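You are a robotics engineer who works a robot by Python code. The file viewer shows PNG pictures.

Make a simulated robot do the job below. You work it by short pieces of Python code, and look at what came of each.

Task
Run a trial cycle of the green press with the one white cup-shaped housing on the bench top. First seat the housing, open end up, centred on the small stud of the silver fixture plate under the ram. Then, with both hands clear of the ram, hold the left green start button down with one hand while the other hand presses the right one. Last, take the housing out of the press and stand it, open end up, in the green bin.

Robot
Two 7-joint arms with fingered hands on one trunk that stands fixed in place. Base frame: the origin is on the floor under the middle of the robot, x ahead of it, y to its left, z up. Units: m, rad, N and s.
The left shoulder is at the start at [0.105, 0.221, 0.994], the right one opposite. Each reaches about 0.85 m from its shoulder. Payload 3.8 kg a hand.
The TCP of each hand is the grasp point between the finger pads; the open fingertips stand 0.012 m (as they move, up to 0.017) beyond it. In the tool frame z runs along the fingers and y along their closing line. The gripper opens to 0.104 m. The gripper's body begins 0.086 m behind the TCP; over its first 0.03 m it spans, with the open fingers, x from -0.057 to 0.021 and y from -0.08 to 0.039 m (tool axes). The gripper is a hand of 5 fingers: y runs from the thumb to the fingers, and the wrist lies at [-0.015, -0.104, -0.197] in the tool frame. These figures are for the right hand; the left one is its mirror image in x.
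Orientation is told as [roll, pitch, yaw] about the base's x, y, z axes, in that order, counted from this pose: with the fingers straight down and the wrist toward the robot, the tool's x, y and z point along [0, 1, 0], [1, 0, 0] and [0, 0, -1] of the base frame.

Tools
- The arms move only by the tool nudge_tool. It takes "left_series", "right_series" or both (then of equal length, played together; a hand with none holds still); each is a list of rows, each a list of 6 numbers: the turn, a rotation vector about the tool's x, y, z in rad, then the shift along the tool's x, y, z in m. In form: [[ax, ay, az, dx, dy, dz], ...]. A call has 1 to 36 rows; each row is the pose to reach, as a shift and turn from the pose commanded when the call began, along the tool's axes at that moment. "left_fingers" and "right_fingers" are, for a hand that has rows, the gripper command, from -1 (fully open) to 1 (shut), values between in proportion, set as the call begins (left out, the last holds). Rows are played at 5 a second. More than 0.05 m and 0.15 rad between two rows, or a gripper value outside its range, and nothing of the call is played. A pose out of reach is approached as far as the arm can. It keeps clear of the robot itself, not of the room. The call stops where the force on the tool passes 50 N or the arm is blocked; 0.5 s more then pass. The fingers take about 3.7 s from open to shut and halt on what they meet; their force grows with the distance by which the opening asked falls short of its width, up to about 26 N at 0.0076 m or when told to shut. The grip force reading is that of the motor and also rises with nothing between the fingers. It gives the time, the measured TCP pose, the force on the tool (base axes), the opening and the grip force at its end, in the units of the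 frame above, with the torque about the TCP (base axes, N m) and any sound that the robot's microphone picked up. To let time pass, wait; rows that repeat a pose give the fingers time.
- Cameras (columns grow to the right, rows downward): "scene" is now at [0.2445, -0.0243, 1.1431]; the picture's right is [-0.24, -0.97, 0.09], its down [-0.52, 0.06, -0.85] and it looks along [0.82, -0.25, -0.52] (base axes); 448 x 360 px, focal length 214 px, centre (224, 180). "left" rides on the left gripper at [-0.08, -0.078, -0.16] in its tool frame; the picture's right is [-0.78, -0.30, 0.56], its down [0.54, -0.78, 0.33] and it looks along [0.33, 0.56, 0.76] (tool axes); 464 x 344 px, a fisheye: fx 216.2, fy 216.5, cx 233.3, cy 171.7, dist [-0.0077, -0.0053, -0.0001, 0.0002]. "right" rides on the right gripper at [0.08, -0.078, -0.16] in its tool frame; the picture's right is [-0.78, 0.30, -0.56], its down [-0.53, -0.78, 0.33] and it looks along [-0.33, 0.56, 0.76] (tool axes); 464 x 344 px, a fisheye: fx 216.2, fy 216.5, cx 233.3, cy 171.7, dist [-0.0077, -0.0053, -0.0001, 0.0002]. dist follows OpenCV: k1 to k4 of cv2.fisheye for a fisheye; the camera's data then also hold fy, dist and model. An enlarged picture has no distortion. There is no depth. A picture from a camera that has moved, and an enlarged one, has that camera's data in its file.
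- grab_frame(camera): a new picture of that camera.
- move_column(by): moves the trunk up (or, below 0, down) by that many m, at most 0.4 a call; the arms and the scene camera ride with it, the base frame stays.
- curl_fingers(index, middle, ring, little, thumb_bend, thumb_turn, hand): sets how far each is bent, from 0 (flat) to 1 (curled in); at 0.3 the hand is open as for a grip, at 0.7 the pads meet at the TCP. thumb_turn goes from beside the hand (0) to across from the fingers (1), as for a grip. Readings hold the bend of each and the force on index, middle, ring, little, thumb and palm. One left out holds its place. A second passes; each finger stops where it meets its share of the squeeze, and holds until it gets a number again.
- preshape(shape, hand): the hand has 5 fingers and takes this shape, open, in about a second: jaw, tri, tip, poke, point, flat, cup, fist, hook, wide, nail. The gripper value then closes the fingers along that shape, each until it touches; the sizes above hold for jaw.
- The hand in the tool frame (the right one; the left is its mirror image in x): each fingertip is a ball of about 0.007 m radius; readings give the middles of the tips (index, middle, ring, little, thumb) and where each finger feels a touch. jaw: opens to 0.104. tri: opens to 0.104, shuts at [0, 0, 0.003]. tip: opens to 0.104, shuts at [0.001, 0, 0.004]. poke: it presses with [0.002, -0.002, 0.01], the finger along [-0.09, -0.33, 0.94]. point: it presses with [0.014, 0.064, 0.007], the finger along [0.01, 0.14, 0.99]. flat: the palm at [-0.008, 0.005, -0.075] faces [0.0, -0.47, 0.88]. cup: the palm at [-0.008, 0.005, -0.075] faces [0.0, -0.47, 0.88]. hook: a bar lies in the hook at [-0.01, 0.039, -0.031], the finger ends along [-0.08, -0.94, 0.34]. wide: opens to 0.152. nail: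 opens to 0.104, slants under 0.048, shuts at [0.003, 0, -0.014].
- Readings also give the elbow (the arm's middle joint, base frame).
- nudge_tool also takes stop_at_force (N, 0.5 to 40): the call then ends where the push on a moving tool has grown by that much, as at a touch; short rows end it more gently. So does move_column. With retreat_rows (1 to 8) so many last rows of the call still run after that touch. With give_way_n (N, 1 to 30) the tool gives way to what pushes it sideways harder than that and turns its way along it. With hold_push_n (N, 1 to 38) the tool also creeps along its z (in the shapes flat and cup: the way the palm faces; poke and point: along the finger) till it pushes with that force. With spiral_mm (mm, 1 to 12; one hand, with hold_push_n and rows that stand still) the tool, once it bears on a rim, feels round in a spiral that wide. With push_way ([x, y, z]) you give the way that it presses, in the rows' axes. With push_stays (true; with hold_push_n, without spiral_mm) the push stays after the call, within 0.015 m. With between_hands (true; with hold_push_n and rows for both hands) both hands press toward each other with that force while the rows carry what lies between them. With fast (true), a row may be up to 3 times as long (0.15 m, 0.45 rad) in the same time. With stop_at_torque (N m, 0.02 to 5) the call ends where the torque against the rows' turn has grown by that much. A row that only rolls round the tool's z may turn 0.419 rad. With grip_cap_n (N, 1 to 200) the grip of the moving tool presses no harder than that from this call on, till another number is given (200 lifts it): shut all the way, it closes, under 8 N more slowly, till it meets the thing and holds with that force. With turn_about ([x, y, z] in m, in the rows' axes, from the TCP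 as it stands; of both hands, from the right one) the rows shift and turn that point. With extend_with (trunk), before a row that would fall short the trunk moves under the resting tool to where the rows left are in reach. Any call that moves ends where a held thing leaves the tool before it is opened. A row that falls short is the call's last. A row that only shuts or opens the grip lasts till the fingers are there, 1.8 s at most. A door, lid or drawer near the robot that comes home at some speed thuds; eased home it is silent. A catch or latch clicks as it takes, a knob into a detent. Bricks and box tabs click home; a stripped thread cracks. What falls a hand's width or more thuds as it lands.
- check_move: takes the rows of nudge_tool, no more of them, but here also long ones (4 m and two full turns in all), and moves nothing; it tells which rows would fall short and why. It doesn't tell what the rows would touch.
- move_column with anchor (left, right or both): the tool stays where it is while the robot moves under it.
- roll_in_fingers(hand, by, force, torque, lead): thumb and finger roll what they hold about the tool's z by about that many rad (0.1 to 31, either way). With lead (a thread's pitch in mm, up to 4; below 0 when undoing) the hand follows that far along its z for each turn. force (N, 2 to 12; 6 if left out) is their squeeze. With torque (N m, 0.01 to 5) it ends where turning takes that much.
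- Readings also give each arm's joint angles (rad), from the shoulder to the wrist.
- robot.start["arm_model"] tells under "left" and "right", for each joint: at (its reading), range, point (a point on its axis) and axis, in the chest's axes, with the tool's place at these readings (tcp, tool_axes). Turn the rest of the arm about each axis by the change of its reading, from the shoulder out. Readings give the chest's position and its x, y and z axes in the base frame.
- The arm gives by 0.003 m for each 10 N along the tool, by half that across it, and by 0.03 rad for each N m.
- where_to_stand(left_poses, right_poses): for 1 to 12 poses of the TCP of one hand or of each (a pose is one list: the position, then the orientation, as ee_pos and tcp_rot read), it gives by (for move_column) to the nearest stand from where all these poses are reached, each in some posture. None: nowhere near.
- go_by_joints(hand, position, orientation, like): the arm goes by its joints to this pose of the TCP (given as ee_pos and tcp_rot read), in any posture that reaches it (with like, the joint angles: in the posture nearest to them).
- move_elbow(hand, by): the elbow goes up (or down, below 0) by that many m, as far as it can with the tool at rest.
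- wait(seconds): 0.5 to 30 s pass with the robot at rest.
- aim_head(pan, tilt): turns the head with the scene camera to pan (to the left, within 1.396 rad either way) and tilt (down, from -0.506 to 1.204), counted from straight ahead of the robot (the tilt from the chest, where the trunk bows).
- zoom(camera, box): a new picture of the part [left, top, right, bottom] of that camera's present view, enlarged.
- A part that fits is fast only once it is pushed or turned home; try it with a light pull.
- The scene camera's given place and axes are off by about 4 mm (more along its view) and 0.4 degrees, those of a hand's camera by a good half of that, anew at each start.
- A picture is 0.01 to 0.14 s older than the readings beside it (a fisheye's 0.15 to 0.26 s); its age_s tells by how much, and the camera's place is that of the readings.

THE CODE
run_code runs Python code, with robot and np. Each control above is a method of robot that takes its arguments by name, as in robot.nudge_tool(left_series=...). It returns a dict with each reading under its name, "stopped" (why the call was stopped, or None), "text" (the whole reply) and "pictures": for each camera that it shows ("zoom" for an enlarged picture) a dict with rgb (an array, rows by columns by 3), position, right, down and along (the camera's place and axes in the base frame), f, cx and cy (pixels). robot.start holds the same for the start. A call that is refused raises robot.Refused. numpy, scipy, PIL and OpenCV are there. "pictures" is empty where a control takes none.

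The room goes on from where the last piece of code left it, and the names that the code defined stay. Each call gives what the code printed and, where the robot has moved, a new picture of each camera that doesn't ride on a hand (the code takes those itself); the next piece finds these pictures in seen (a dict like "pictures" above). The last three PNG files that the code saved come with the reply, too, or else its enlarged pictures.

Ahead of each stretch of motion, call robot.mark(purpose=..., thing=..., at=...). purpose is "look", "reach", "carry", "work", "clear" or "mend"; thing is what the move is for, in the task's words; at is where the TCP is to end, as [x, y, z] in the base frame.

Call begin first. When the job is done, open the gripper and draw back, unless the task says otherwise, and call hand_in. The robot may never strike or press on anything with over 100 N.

Request:
begin()

```text
The code runs in /workdir/runs/start0.
time: 0.0
left_ee_pos: [0.5196, 0.0636, 1.1437]
left_tcp_rot: [0.0, 0.0, 0.0]
left_contact_force: [-0.5, -0.1, 0.8]
left_torque: [0.0, 0.0, 0.03]
left_finger_gap: 0.1037
left_gripper_force: 0.0
left_shape: jaw
left_bend: [0.3, 0.3, 0.3, 0.3, 0.3, 0.97]
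left_finger forces: [0.0, 0.1, 0.1, 0.0, 0.0, 0.1]
left_fingertips: [[-0.0061, 0.0583, 0.0029], [0.0108, 0.0587, 0.0041], [0.0274, 0.0597, 0.0], [0.0431, 0.0569, -0.0185], [-0.0005, -0.0593, 0.0024]]
left_joint angles: [2.351, 0.424, -1.03, 1.536, 1.346, -2.011, 1.009]
left_elbow: [0.3496, 0.3173, 1.1236]
right_ee_pos: [0.4384, -0.404, 1.1457]
right_tcp_rot: [0.0, 0.0, 0.0]
right_contact_force: [-0.1, 0.3, -0.4]
right_torque: [0.0, 0.0, 0.01]
right_finger_gap: 0.1037
right_gripper_force: 0.1
right_shape: jaw
right_bend: [0.3, 0.3, 0.3, 0.3, 0.3, 0.97]
right_finger forces: [0.1, 0.0, 0.0, 0.1, 0.1, 0.0]
right_fingertips: [[0.0065, 0.058, 0.0027], [-0.0115, 0.0597, 0.0044], [-0.0277, 0.0586, -0.0002], [-0.0429, 0.0571, -0.0195], [0.0003, -0.059, 0.0012]]
right_joint angles: [0.63, 1.998, 0.473, 1.66, 1.976, -1.614, 0.272]
right_elbow: [0.0901, -0.4792, 1.13]
trunk travel left (down, up): [-0.094, 0.362]
chest position: [0.0672, 0.0001, 1.0074]
chest axes: [[0.9423, -0.0002, -0.3349], [0.0002, 1.0, 0.0001], [0.3349, -0.0001, 0.9423]]
head pan, tilt: [-0.26, 0.216]
at 0 s; pictures: scene
```

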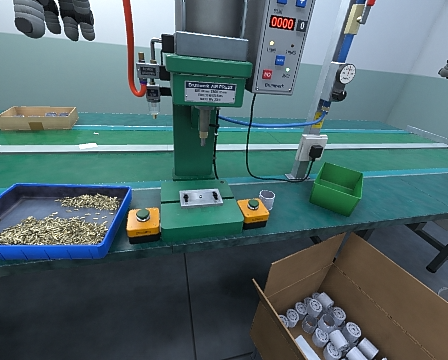

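```python
from PIL import Image
import json
s=robot.start
print(s.keys())
p=s['pictures']['scene']
print({k:v for k,v in p.items() if k!='rgb'})
print(s['arm_model'])
Image.fromarray(p['rgb']).resize((1344,1080),Image.LANCZOS).save('a.png')
z1=robot.zoom(camera='scene',box=[150,150,290,250])
print(z1['text'])
z1=z1['pictures']['zoom']
print({k:v for k,v in z1.items() if k!='rgb'}, z1['rgb'].shape)
Image.fromarray(z1['rgb']).save('b.png')
```

```text
dict_keys(['stopped', 'text', 'time', 'left_ee_pos', 'left_tcp_rot', 'left_contact_force', 'left_torque', 'left_finger_gap', 'left_gripper_force', 'left_shape', 'left_bend', 'left_finger forces', 'left_fingertips', 'left_joint angles', 'left_elbow', 'right_ee_pos', 'right_tcp_rot', 'right_contact_force', 'right_torque', 'right_finger_gap', 'right_gripper_force', 'right_shape', 'right_bend', 'right_finger forces', 'right_fingertips', 'right_joint angles', 'right_elbow', 'trunk travel left (down, up)', 'chest position', 'chest axes', 'head pan, tilt', 'pictures', 'arm_model'])
{'position': array([ 0.2445, -0.0243,  1.1431]), 'right': array([-0.2419, -0.9665,  0.0858]), 'down': array([-0.5227,  0.0553, -0.8507]), 'along': array([ 0.8175, -0.2507, -0.5186]), 'f': 214.5, 'cx': 224.0, 'cy': 180.0, 'age_s': 0.025}
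{'left': {'at': [2.35043, 0.42342, -1.02887, 1.53572, 1.34495, -2.0101, 1.00967], 'range': [[-1.15192, 2.96706], [-0.40143, 2.56563], [-2.56563, 2.56563], [0.03491, 2.51327], [-2.86234, 2.86234], [-2.00713, 2.00713], [-3.00197, 3.00197]], 'point': [[0.0396, 0.1522, 0.0002], [0.0396, 0.2212, 0.0002], [0.0964, 0.2572, 0.0563], [0.2256, 0.3181, 0.2055], [0.2354, 0.2506, 0.2906], [0.2154, 0.0798, 0.4326], [0.2613, 0.0797, 0.4023]], 'axis': [[0.0, -1.0, 0.0001], [-0.7032, 0.0001, 0.711], [-0.6482, -0.4109, -0.6411], [0.7531, -0.4703, -0.46], [0.0896, 0.7661, -0.6364], [-0.4664, -0.5323, -0.7065], [-0.8346, 0.0002, 0.5509]], 'slides': [False, False, False, False, False, False, False], 'tcp': [0.3799, 0.0647, 0.2817], 'tool_axes': [[0.0001, 1.0, -0.0001], [0.9422, 0.0, 0.335], [0.335, -0.0002, -0.9422]]}, 'right': {'at': [0.63076, 1.99858, 0.47333, 1.65998, 1.97641, -1.61443, 0.27297], 'range': [[-1.15192, 2.96706], [-0.40143, 2.56563], [-2.56563, 2.56563], [0.03491, 2.51327], [-2.86234, 2.86234], [-2.00713, 2.00713], [-3.00197, 3.00197]], 'point': [[0.0396, -0.152, 0.0002], [0.0396, -0.221, 0.0002], [0.0182, -0.3007, 0.0295], [-0.0179, -0.4811, 0.1234], [0.028, -0.4792, 0.2224], [0.1381, -0.4191, 0.4067], [0.184, -0.4191, 0.3764]], 'axis': [[0.0, -1.0, 0.0001], [-0.8073, 0.0, -0.5901], [-0.2448, -0.9099, 0.335], [-0.8459, 0.3693, 0.3849], [0.4938, 0.2694, 0.8268], [0.1484, -0.963, 0.2251], [0.8345, -0.0002, -0.551]], 'slides': [False, False, False, False, False, False, False], 'tcp': [0.3026, -0.4041, 0.2559], 'tool_axes': [[0.0001, 1.0, -0.0002], [0.9423, 0.0, 0.3348], [0.3348, -0.0002, -0.9423]]}}
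3.20 times; it has an f, cx and cy of its own
{'position': array([ 0.2445, -0.0243,  1.1431]), 'right': array([-0.2419, -0.9665,  0.0858]), 'down': array([-0.5227,  0.0553, -0.8507]), 'along': array([ 0.8175, -0.2507, -0.5186]), 'f': 686.5, 'cx': 236.8, 'cy': 116.0, 'age_s': 0.025} (360, 448, 3)
at 0 s; pictures: a.png, b.png
```

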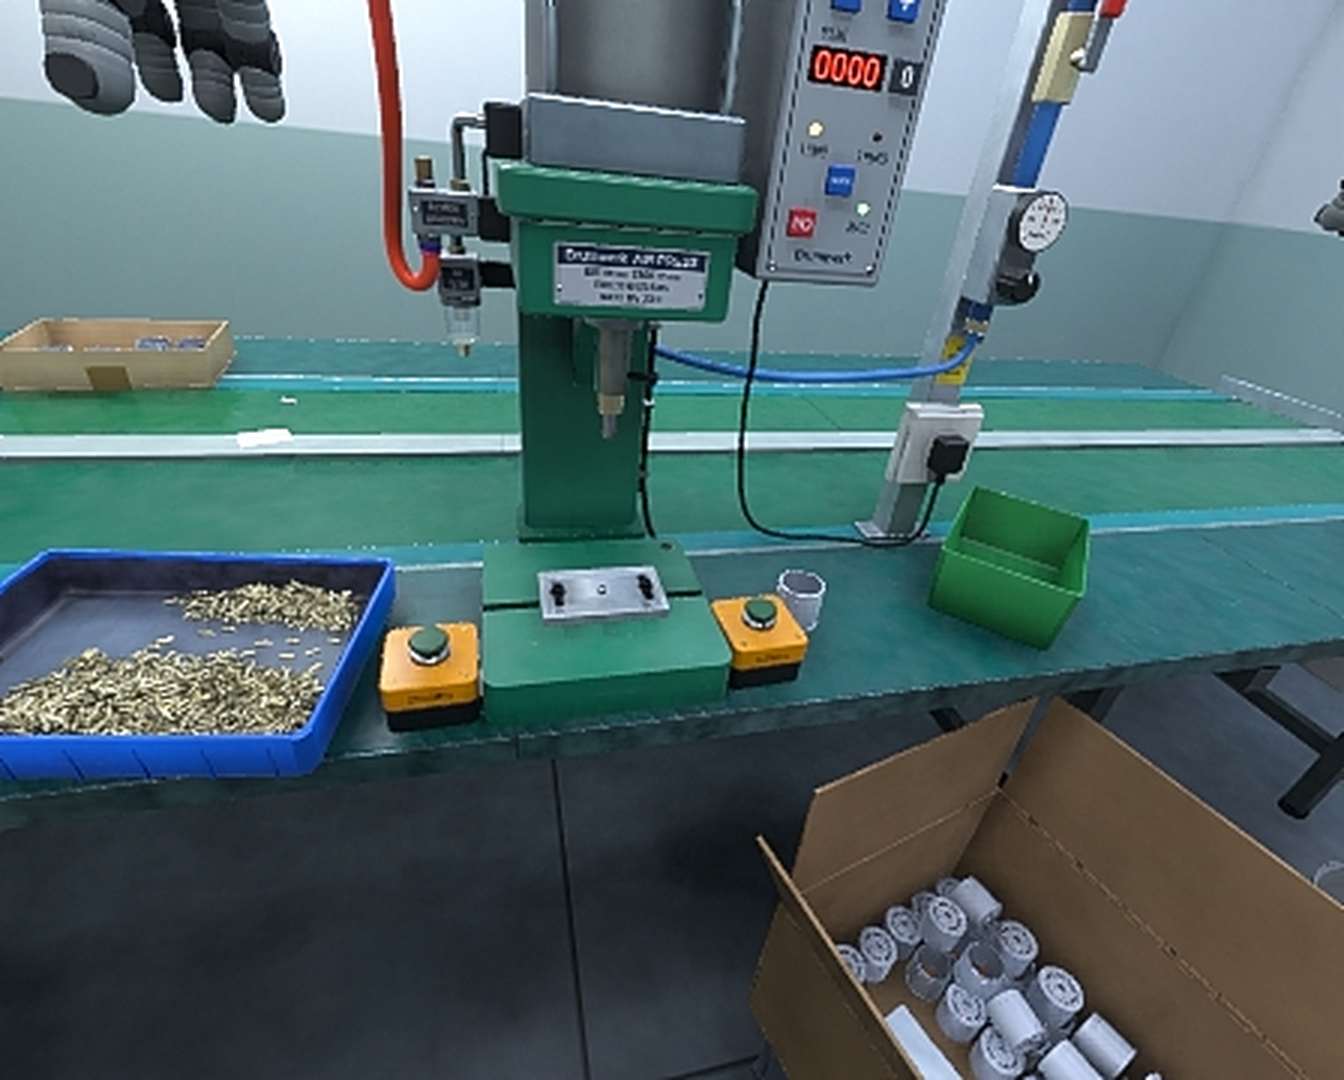

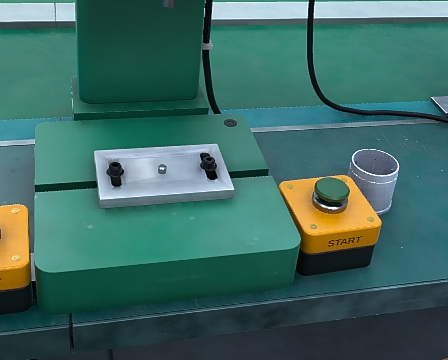

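```python
def save(p,name,scale=2):
    im=Image.fromarray(p['rgb']); im=im.resize((int(im.width*scale),int(im.height*scale)),Image.LANCZOS); im.save(name)
def meta(p): return {k:v for k,v in p.items() if k!='rgb'}
S0=robot.start['pictures']['scene']
L0=robot.grab_frame(camera='left')['pictures']['left']
R0=robot.grab_frame(camera='right')['pictures']['right']
print(meta(L0));print(meta(R0))
save(L0,'a.png',2.5);save(R0,'b.png',2.5)
```

```text
{'position': array([ 0.4443, -0.0158,  1.3036]), 'right': array([-0.2971, -0.7756, -0.5569]), 'down': array([-0.7768,  0.5355, -0.3315]), 'along': array([ 0.5553,  0.3342, -0.7616]), 'f': 216.2, 'cx': 233.3, 'cy': 171.7, 'fy': 216.5, 'dist': array([-0.0077, -0.0053, -0.0001,  0.0002]), 'model': 'fisheye', 'age_s': 0.208}
{'position': array([ 0.3598, -0.3229,  1.3046]), 'right': array([ 0.2961, -0.7768,  0.5557]), 'down': array([-0.7764, -0.5347, -0.3338]), 'along': array([ 0.5564, -0.3326, -0.7614]), 'f': 216.2, 'cx': 233.3, 'cy': 171.7, 'fy': 216.5, 'dist': array([-0.0077, -0.0053, -0.0001,  0.0002]), 'model': 'fisheye', 'age_s': 0.254}
at 0 s; pictures: a.png, b.png
```

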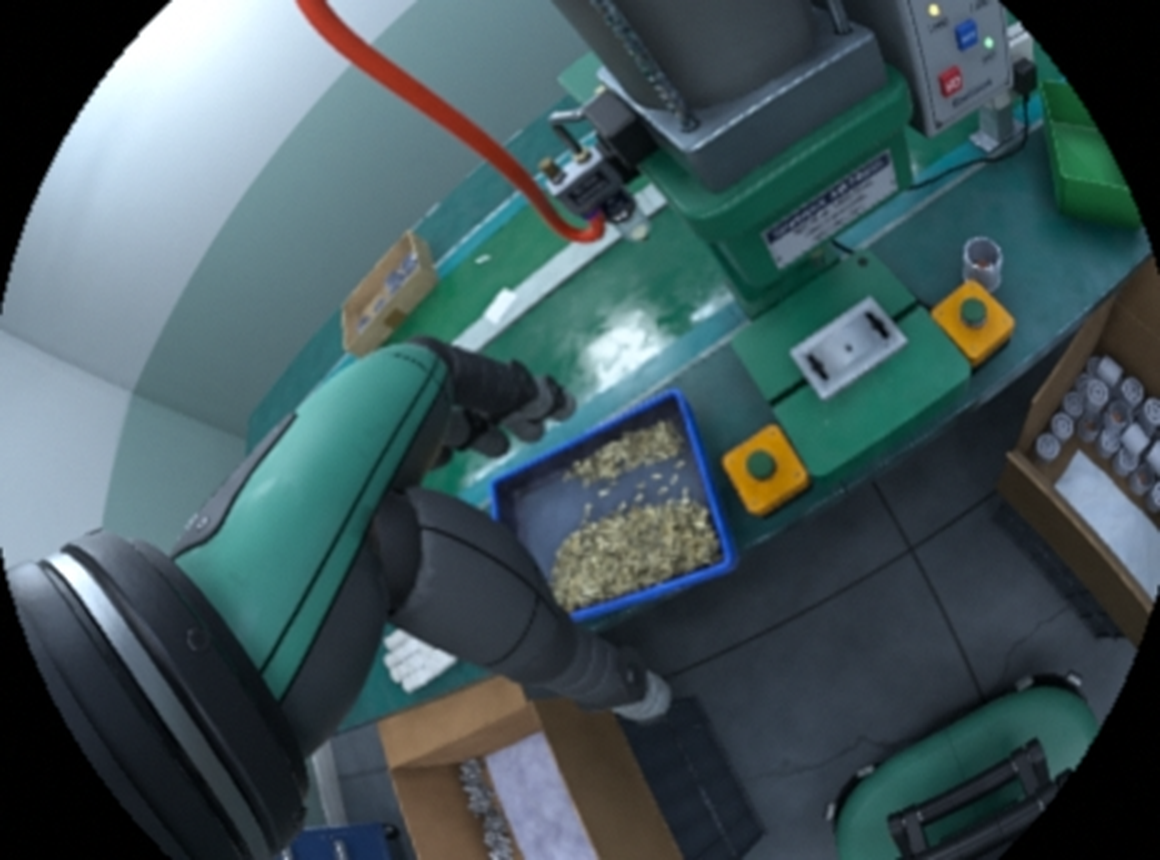

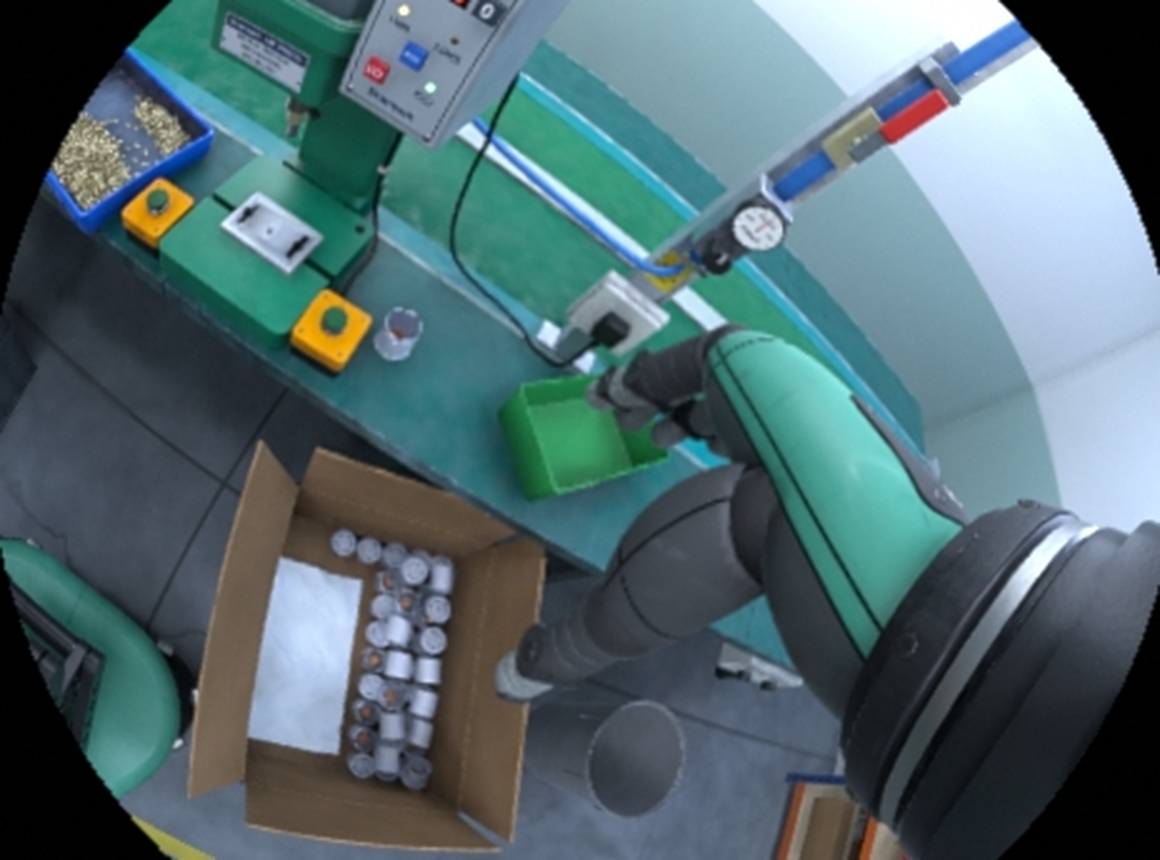

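```python
def zoom(cam,box):
    r=robot.zoom(camera=cam,box=box); return r['pictures']['zoom']
ZS1=zoom('scene',[165,168,240,228])
ZL1=zoom('left',[305,112,380,168])
ZR1=zoom('right',[72,65,147,121])
for z in (ZS1,ZL1,ZR1): print(meta(z),z['rgb'].shape)
save(ZS1,'a.png',2);save(ZL1,'b.png',2);save(ZR1,'c.png',2)
```

```text
{'position': array([ 0.2445, -0.0243,  1.1431]), 'right': array([-0.2419, -0.9665,  0.0858]), 'down': array([-0.5227,  0.0553, -0.8507]), 'along': array([ 0.8175, -0.2507, -0.5186]), 'f': 1281.4, 'cx': 352.4, 'cy': 72.5, 'age_s': 0.025} (360, 448, 3)
{'position': array([ 0.4443, -0.0158,  1.3036]), 'right': array([-0.2971, -0.7756, -0.5569]), 'down': array([-0.7768,  0.5355, -0.3315]), 'along': array([ 0.5553,  0.3342, -0.7616]), 'f': 936.8, 'cx': -323.2, 'cy': 399.9, 'age_s': 0.208} (464, 464, 3)
{'position': array([ 0.3598, -0.3229,  1.3046]), 'right': array([ 0.2961, -0.7768,  0.5557]), 'down': array([-0.7764, -0.5347, -0.3338]), 'along': array([ 0.5564, -0.3326, -0.7614]), 'f': 740.9, 'cx': 783.4, 'cy': 584.3, 'age_s': 0.254} (464, 464, 3)
at 0 s; pictures: a.png, b.png, c.png
```

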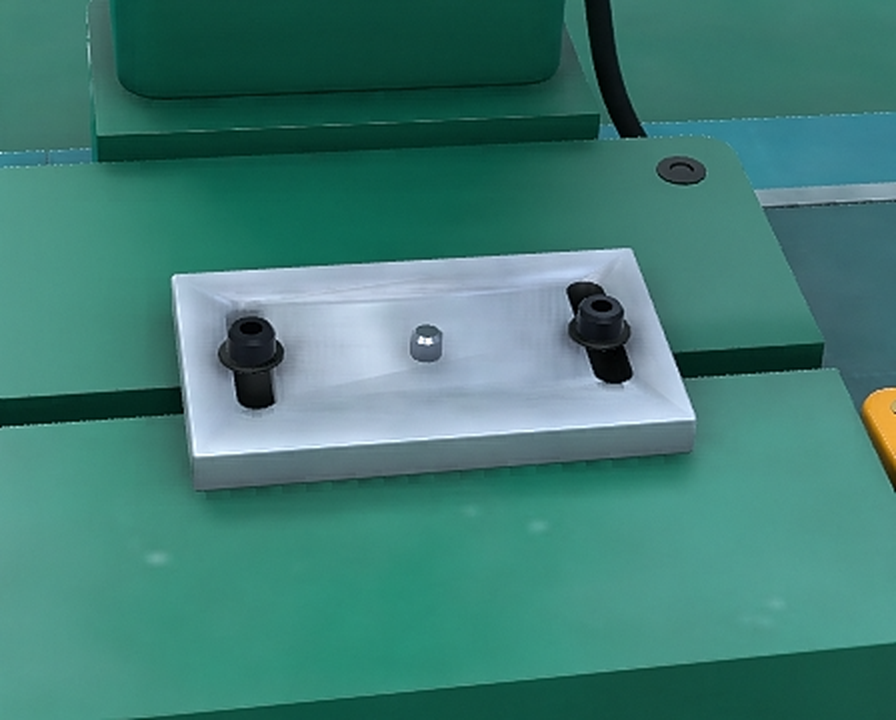

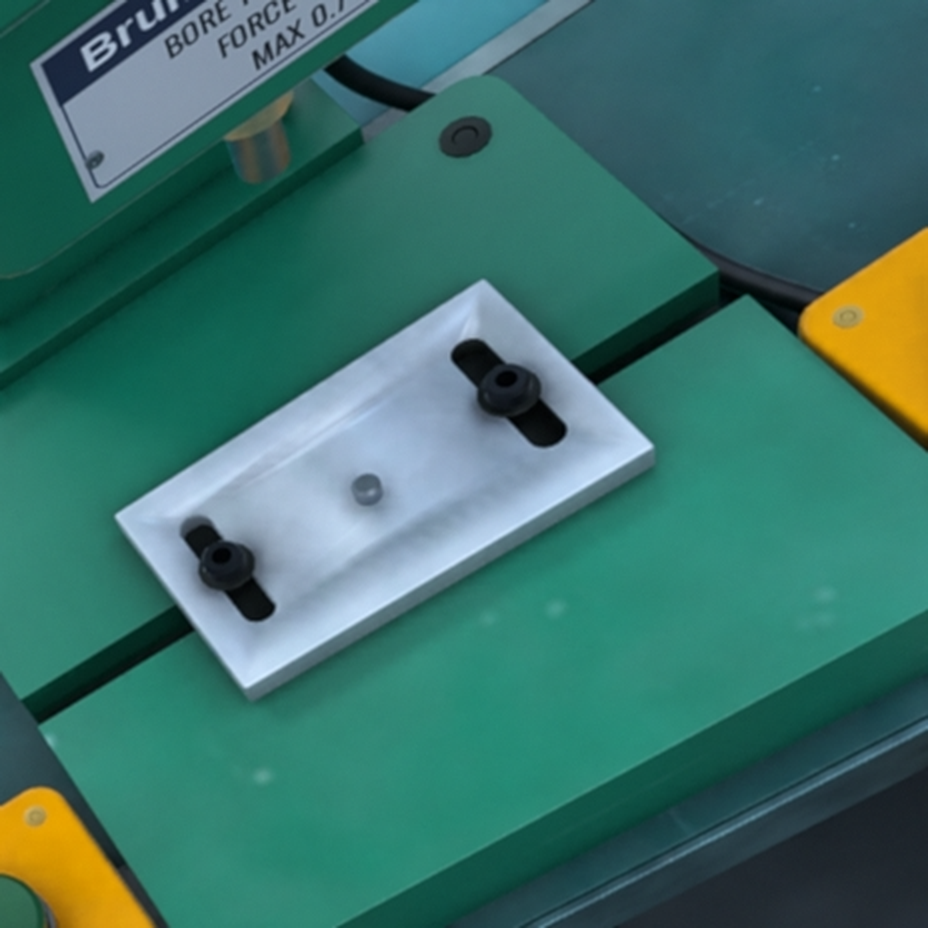

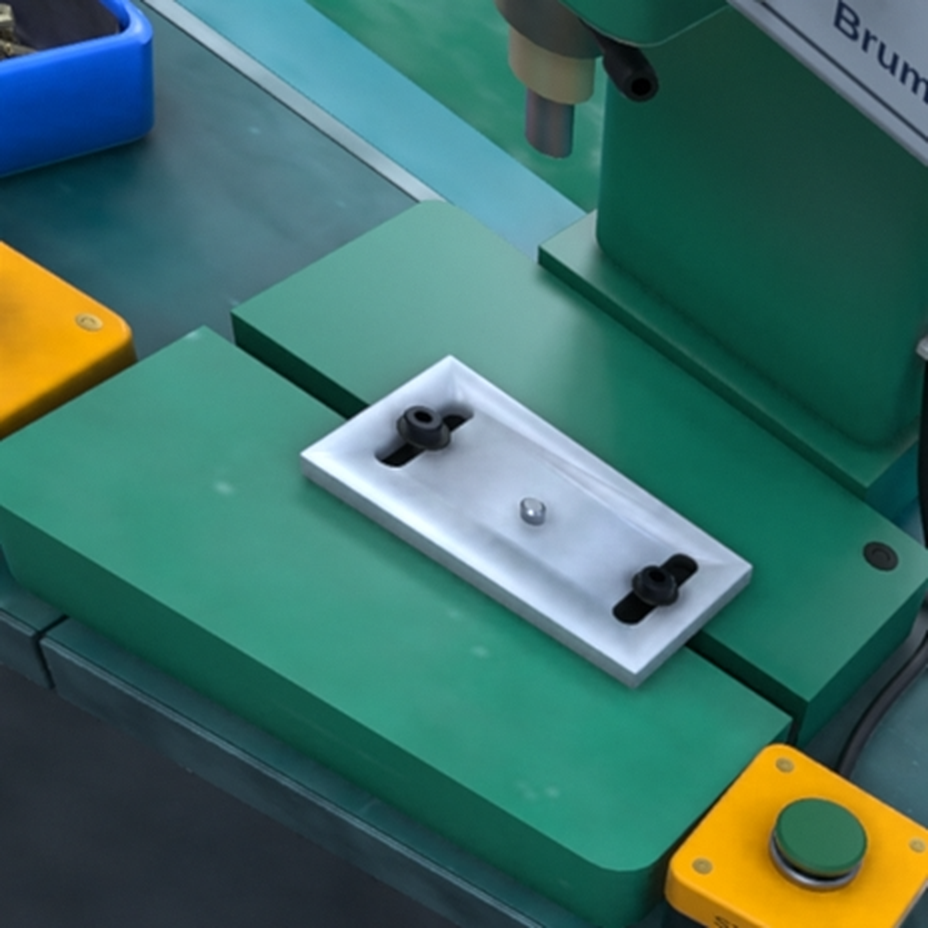

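```python
import cv2
def ray(p,u,v,scale=1):
    u=u/scale; v=v/scale   # continuous coords
    if p.get('model')=='fisheye':
        K=np.array([[p['f'],0,p['cx']],[0,p['fy'],p['cy']],[0,0,1]])
        x,y=cv2.fisheye.undistortPoints(np.array([[[u,v]]],float),K,np.array(p['dist']))[0,0]
    else:
        x=(u-p['cx'])/p['f']; y=(v-p['cy'])/p['f']
    d=x*np.array(p['right'])+y*np.array(p['down'])+np.array(p['along'])
    return np.array(p['position']),d/np.linalg.norm(d)
def tri(*rays):
    A=np.zeros((3,3));b=np.zeros(3)
    for o,d in rays:
        M=np.eye(3)-np.outer(d,d);A+=M;b+=M@o
    x=np.linalg.solve(A,b)
    res=[np.linalg.norm((np.eye(3)-np.outer(d,d))@(x-o)) for o,d in rays]
    return x,np.round(np.array(res)*1000,1)
def onz(r,z):
    o,d=r; return o+d*(z-o[2])/d[2]
def proj(p,X,scale=1):
    q=np.array(X)-p['position']; c=np.array([q@p['right'],q@p['down'],q@p['along']])
    if p.get('model')=='fisheye':
        K=np.array([[p['f'],0,p['cx']],[0,p['fy'],p['cy']],[0,0,1]])
        uv=cv2.fisheye.projectPoints(c.reshape(1,1,3),np.zeros(3),np.zeros(3),K,np.array(p['dist']))[0][0,0]
    else: uv=np.array([p['cx']+p['f']*c[0]/c[2],p['cy']+p['f']*c[1]/c[2]])
    return uv*scale
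np.set_printoptions(precision=4,suppress=True)
pts={'BL':[(173,275),(116,517),(450,354)],'BR':[(632,248),(484,279),(752,567)],'FR':[(695,419),(654,447),(635,674)],'FL':[(194,457),(250,688),(301,455)],
'stud':[(426,336),(367,486),(533,506)],'boltL':[(251,327),(222,557),(422,416)],'boltR':[(601,305),(507,377),(655,577)],'hole':[(681,170),(465,136),(880,556)]}
P={}
for k,v in pts.items():
    x,r=tri(ray(ZS1,*v[0],2),ray(ZL1,*v[1],2),ray(ZR1,*v[2],2)); P[k]=x; print(k,x,r, tri(ray(ZL1,*v[1],2),ray(ZR1,*v[2],2)))
print('ram',tri(ray(ZL1,263,167,2),ray(ZR1,549,146,2)))
ZS2=zoom('scene',[225,175,300,235])
ZL2=zoom('left',[362,88,422,148])
ZR2=zoom('right',[113,105,178,155])
save(ZS2,'a.png',2);save(ZL2,'b.png',2);save(ZR2,'c.png',2)
```

```text
BL [ 0.7386 -0.0501  0.8044] [2.4 1.4 2.2] (array([ 0.7387, -0.0492,  0.8056]), array([1.4, 1.4]))
BR [ 0.7382 -0.1573  0.8042] [3.1 1.1 2.3] (array([ 0.7383, -0.156 ,  0.8059]), array([0.8, 0.8]))
FR [ 0.6727 -0.1571  0.8034] [3.  0.7 2.7] (array([ 0.6725, -0.156 ,  0.806 ]), array([1.1, 1.1]))
FL [ 0.6729 -0.0504  0.8036] [2.  0.8 2.3] (array([ 0.6723, -0.0501,  0.8061]), array([1.3, 1.3]))
stud [ 0.7024 -0.1026  0.8091] [2.8 0.9 2.6] (array([ 0.702 , -0.1017,  0.8115]), array([1.3, 1.3]))
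boltL [ 0.7056 -0.0646  0.8121] [2.5 1.2 2.2] (array([ 0.7056, -0.0636,  0.8135]), array([1.2, 1.2]))
boltR [ 0.7053 -0.1425  0.812 ] [2.9 0.8 2.2] (array([ 0.7051, -0.1415,  0.8143]), array([0.4, 0.4]))
hole [ 0.7849 -0.1813  0.7956] [3.4 1.1 2.5] (array([ 0.7847, -0.1799,  0.7978]), array([0.7, 0.7]))
ram (array([ 0.7038, -0.1018,  0.9503]), array([0.7, 0.7]))
at 0 s; pictures: a.png, b.png, c.png
```

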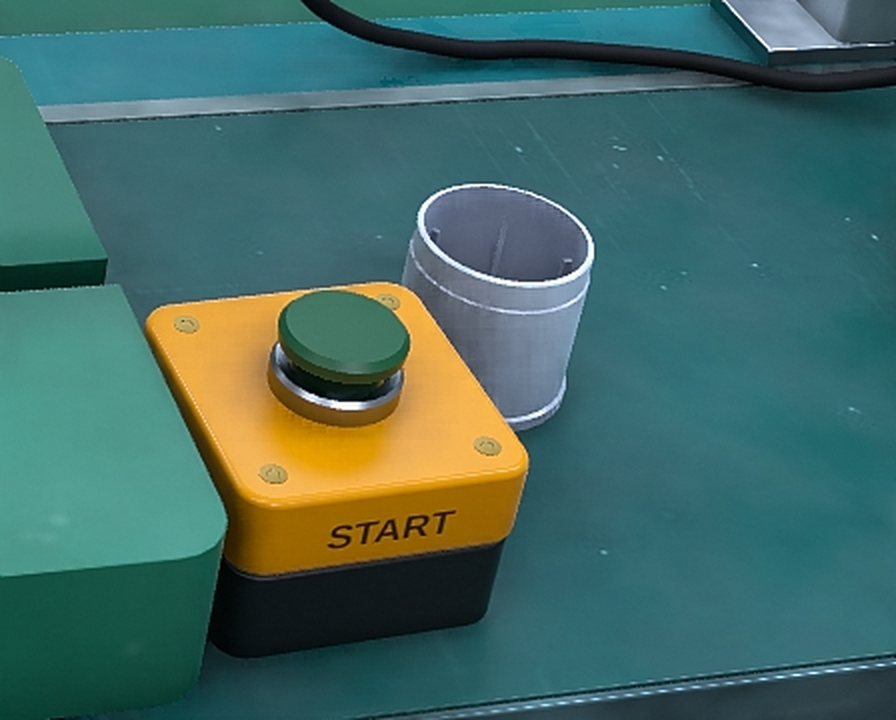

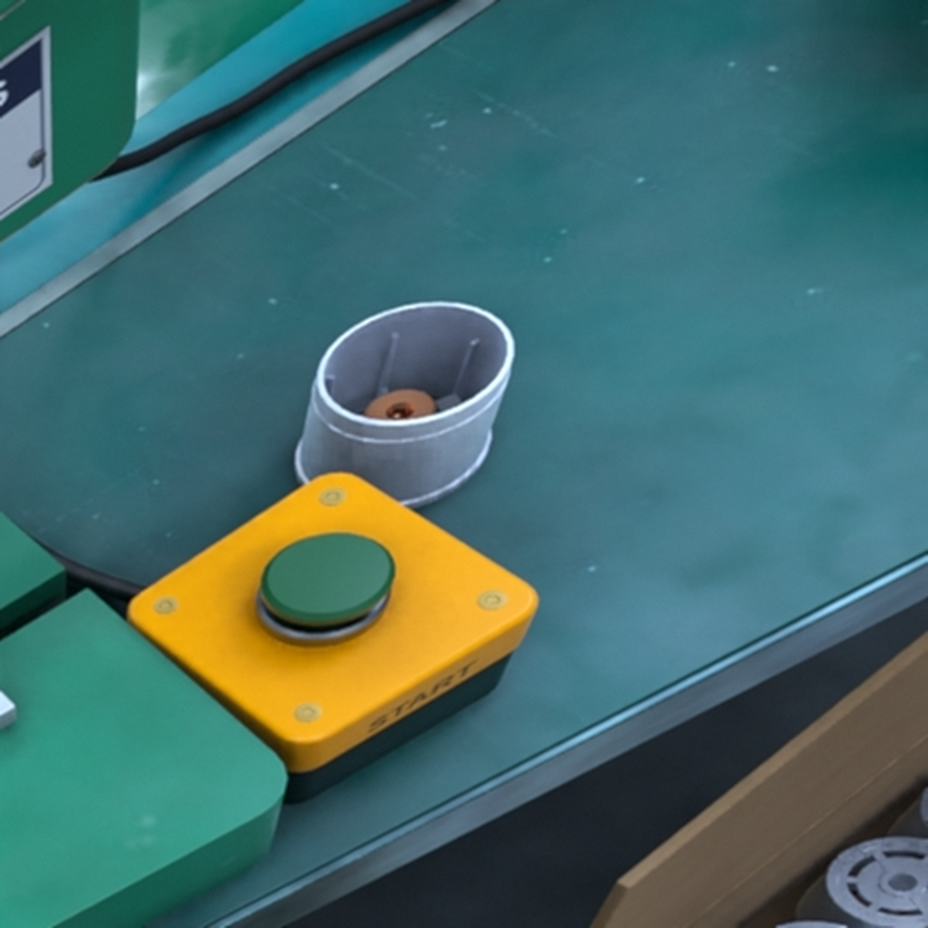

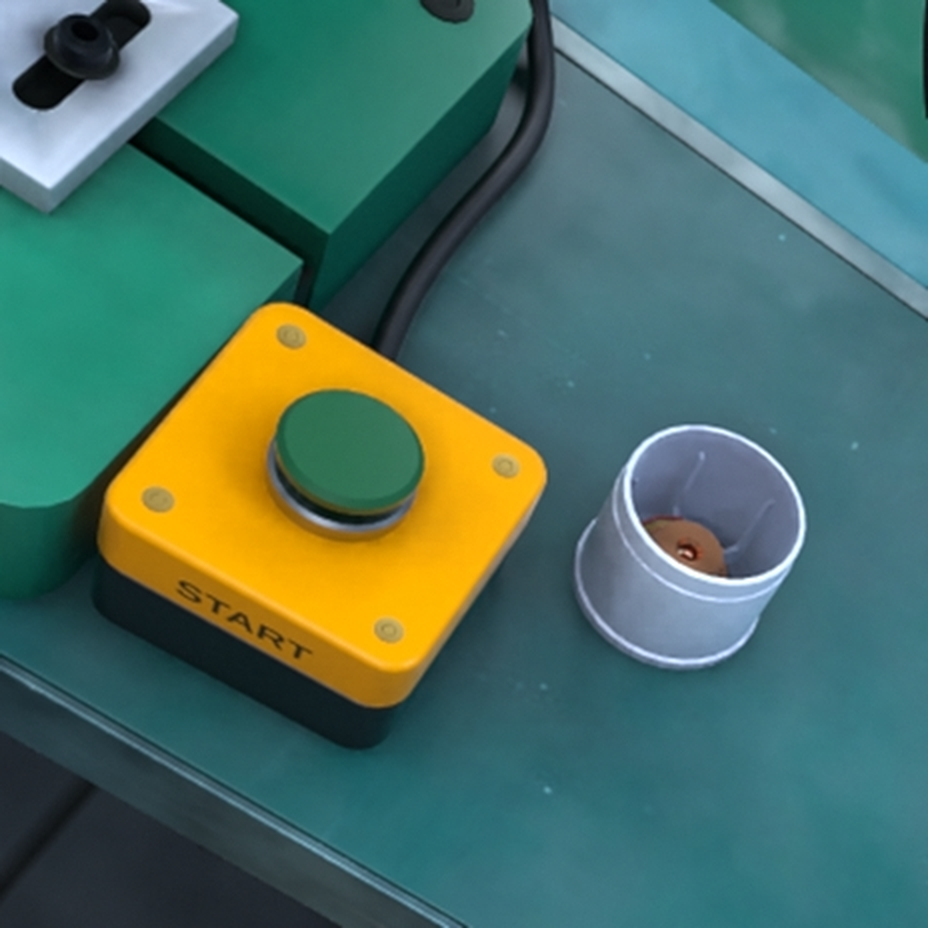

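```python
OBS=[]
for k,v in pts.items(): OBS.append((k,[(ZS1,v[0]),(ZL1,v[1]),(ZR1,v[2])]))
pts2={'s_bl':[(186,324),(165,606),(290,336)],'s_br':[(388,302),(332,496),(505,465)],'s_fr':[(487,446),(491,600),(388,629)],'s_fl':[(273,474),(307,712),(157,499)],
'btnR':[(344,331),(328,574),(350,446)],'cuptop':[(506,234),(416,362),(714,503)],'speck':[(604,552),(592,568),(547,790)],'speck2':[(664,287),(547,259),(855,445)]}
for k,v in pts2.items():
    x,r=tri(ray(ZS2,*v[0],2),ray(ZL2,*v[1],2),ray(ZR2,*v[2],2)); P[k]=x; print(k,x,r, tri(ray(ZL2,*v[1],2),ray(ZR2,*v[2],2)))
    OBS.append((k,[(ZS2,v[0]),(ZL2,v[1]),(ZR2,v[2])]))
z=P['cuptop'][2]
for uv in [(622,478),(806,525),(695,424),(738,583)]:
    q=onz(ray(ZR2,*uv,2),z); print(q, np.linalg.norm(q-onz(ray(ZR2,714,503,2),z)))
ZS3=zoom('scene',[105,185,180,245])
ZL3=zoom('left',[280,160,335,215])
ZR3=zoom('right',[40,60,90,110])
save(ZS3,'a.png',2);save(ZL3,'b.png',2);save(ZR3,'c.png',2)
```

```text
s_bl [ 0.6786 -0.2073  0.7974] [3.5 0.7 3.1] (array([ 0.6784, -0.2059,  0.8005]), array([1.1, 1.1]))
s_br [ 0.681  -0.2571  0.7975] [4.  0.6 3.5] (array([ 0.6806, -0.2553,  0.8015]), array([1., 1.]))
s_fr [ 0.6295 -0.2598  0.7971] [4.  0.4 3.7] (array([ 0.6293, -0.2579,  0.8015]), array([1.3, 1.3]))
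s_fl [ 0.6271 -0.2101  0.797 ] [3.6 0.4 3.4] (array([ 0.627 , -0.2087,  0.8009]), array([1.2, 1.2]))
btnR [ 0.6539 -0.2337  0.8122] [3.9 0.4 3.6] (array([ 0.6534, -0.232 ,  0.8168]), array([1., 1.]))
cuptop [ 0.7043 -0.2975  0.7972] [4.3 0.6 3.8] (array([ 0.7033, -0.2952,  0.8024]), array([0.9, 0.9]))
speck [ 0.6393 -0.3029  0.7522] [4.1 0.2 4. ] (array([ 0.6389, -0.3007,  0.7577]), array([1.3, 1.3]))
speck2 [ 0.7047 -0.3261  0.8075] [29.6  3.9 29.5] (array([ 0.6954, -0.3116,  0.848 ]), array([10.2, 10.2]))
[ 0.6993 -0.2758  0.7972] 0.021140354474502566
[ 0.7178 -0.3147  0.7972] 0.021967528269184855
[ 0.7239 -0.2812  0.7972] 0.021178070461438988
[ 0.6928 -0.3098  0.7972] 0.021160221256356207
at 0 s; pictures: a.png, b.png, c.png
```

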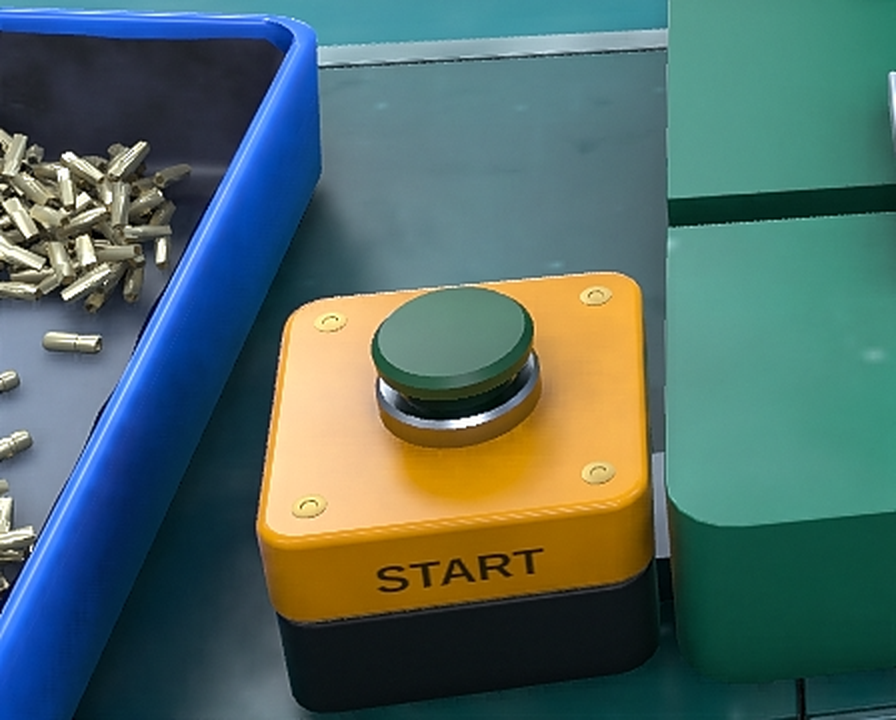

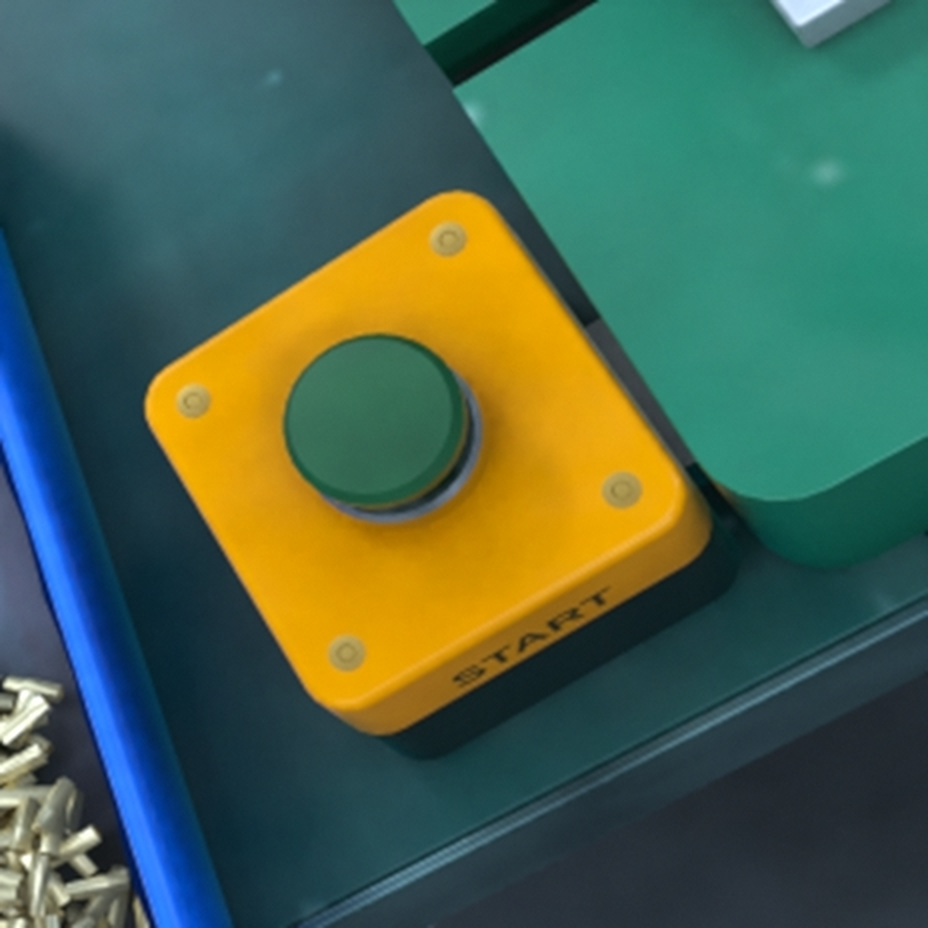

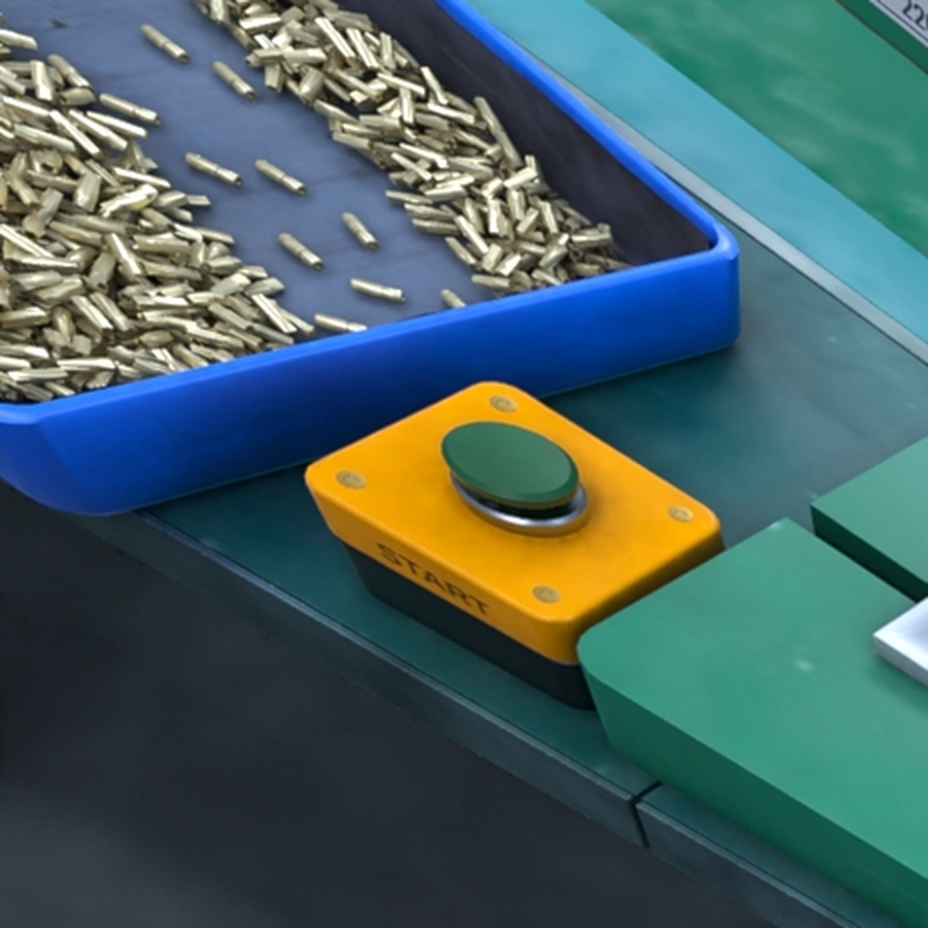

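```python
ZS4=zoom('scene',[295,150,385,222])
ZL4=zoom('left',[400,25,464,100])
ZR4=zoom('right',[192,135,277,210])
save(ZS4,'a.png',2);save(ZL4,'b.png',2);save(ZR4,'c.png',2)
```

```text
at 0 s; pictures: a.png, b.png, c.png
```

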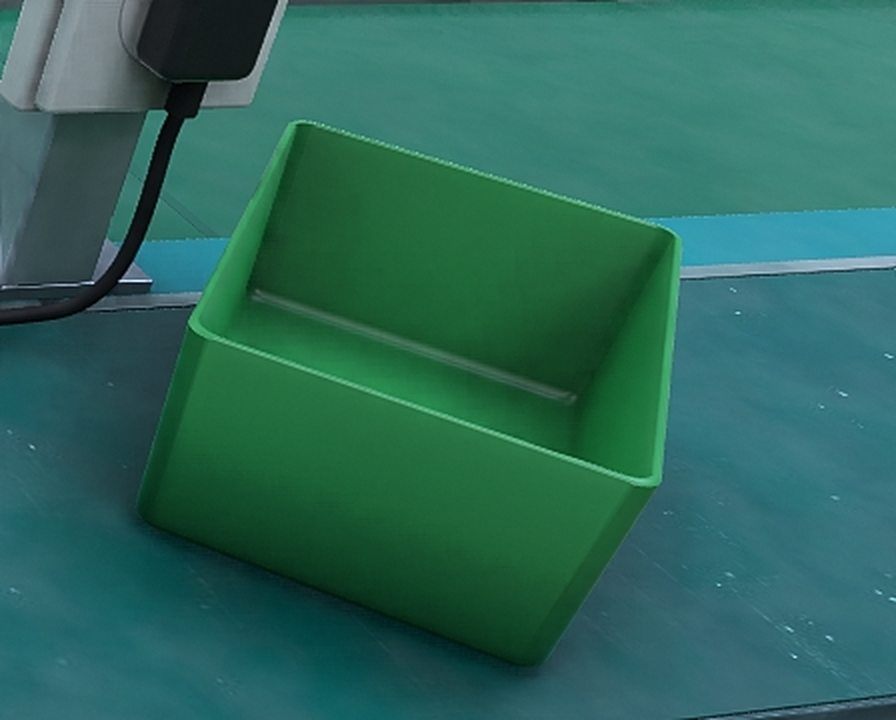

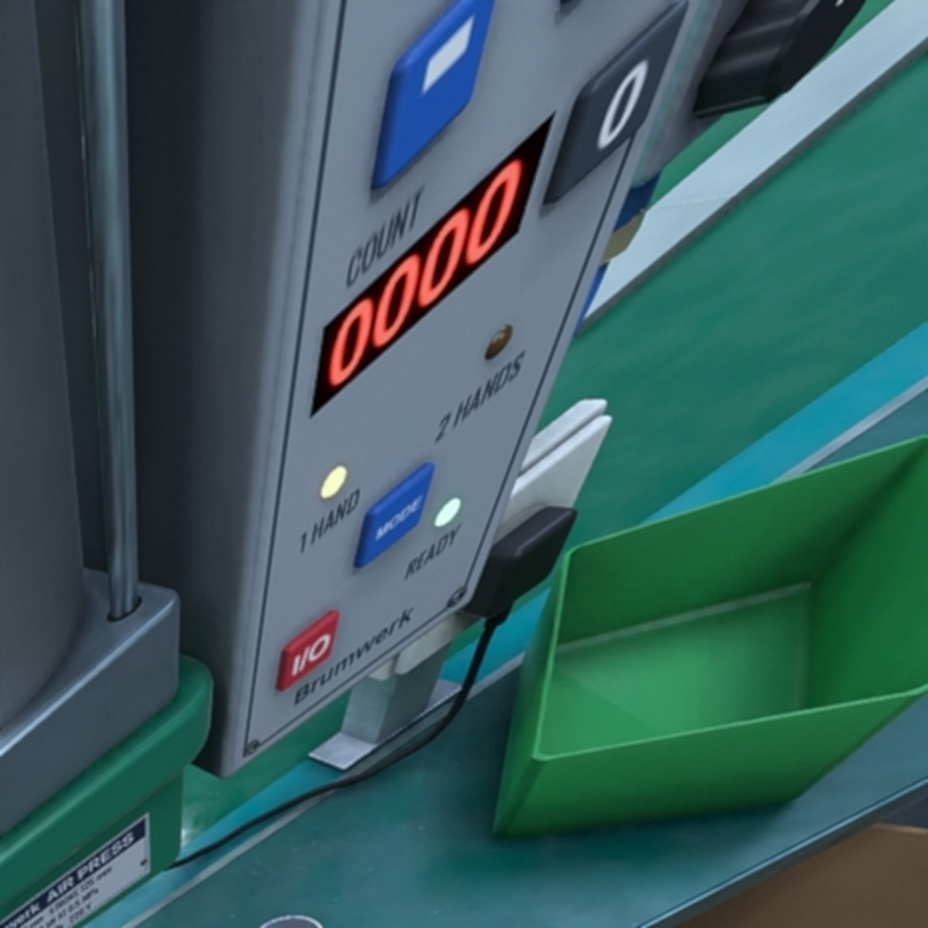

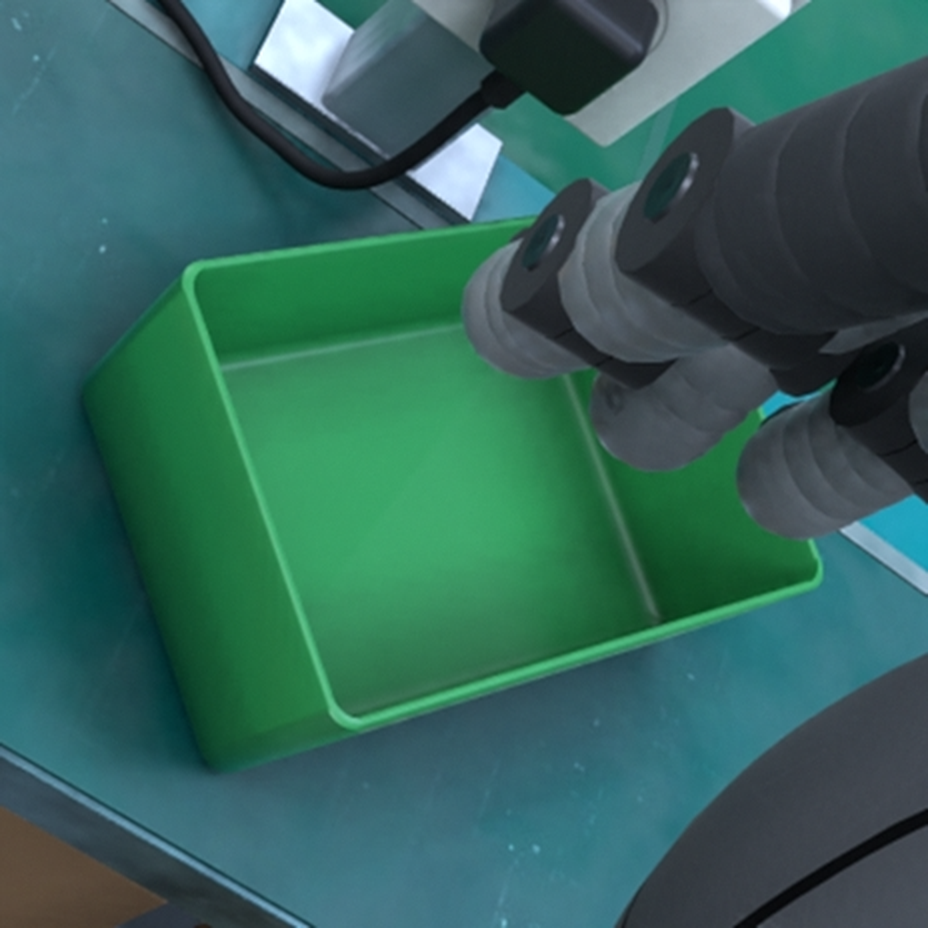

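```python
ZS5=zoom('scene',[130,10,320,162])
ZL5=zoom('left',[240,0,420,140])
ZR5=zoom('right',[75,0,235,90])
save(ZS5,'a.png',2.5);save(ZL5,'b.png',2);save(ZR5,'c.png',2)
```

```text
at 0 s; pictures: a.png, b.png, c.png
```

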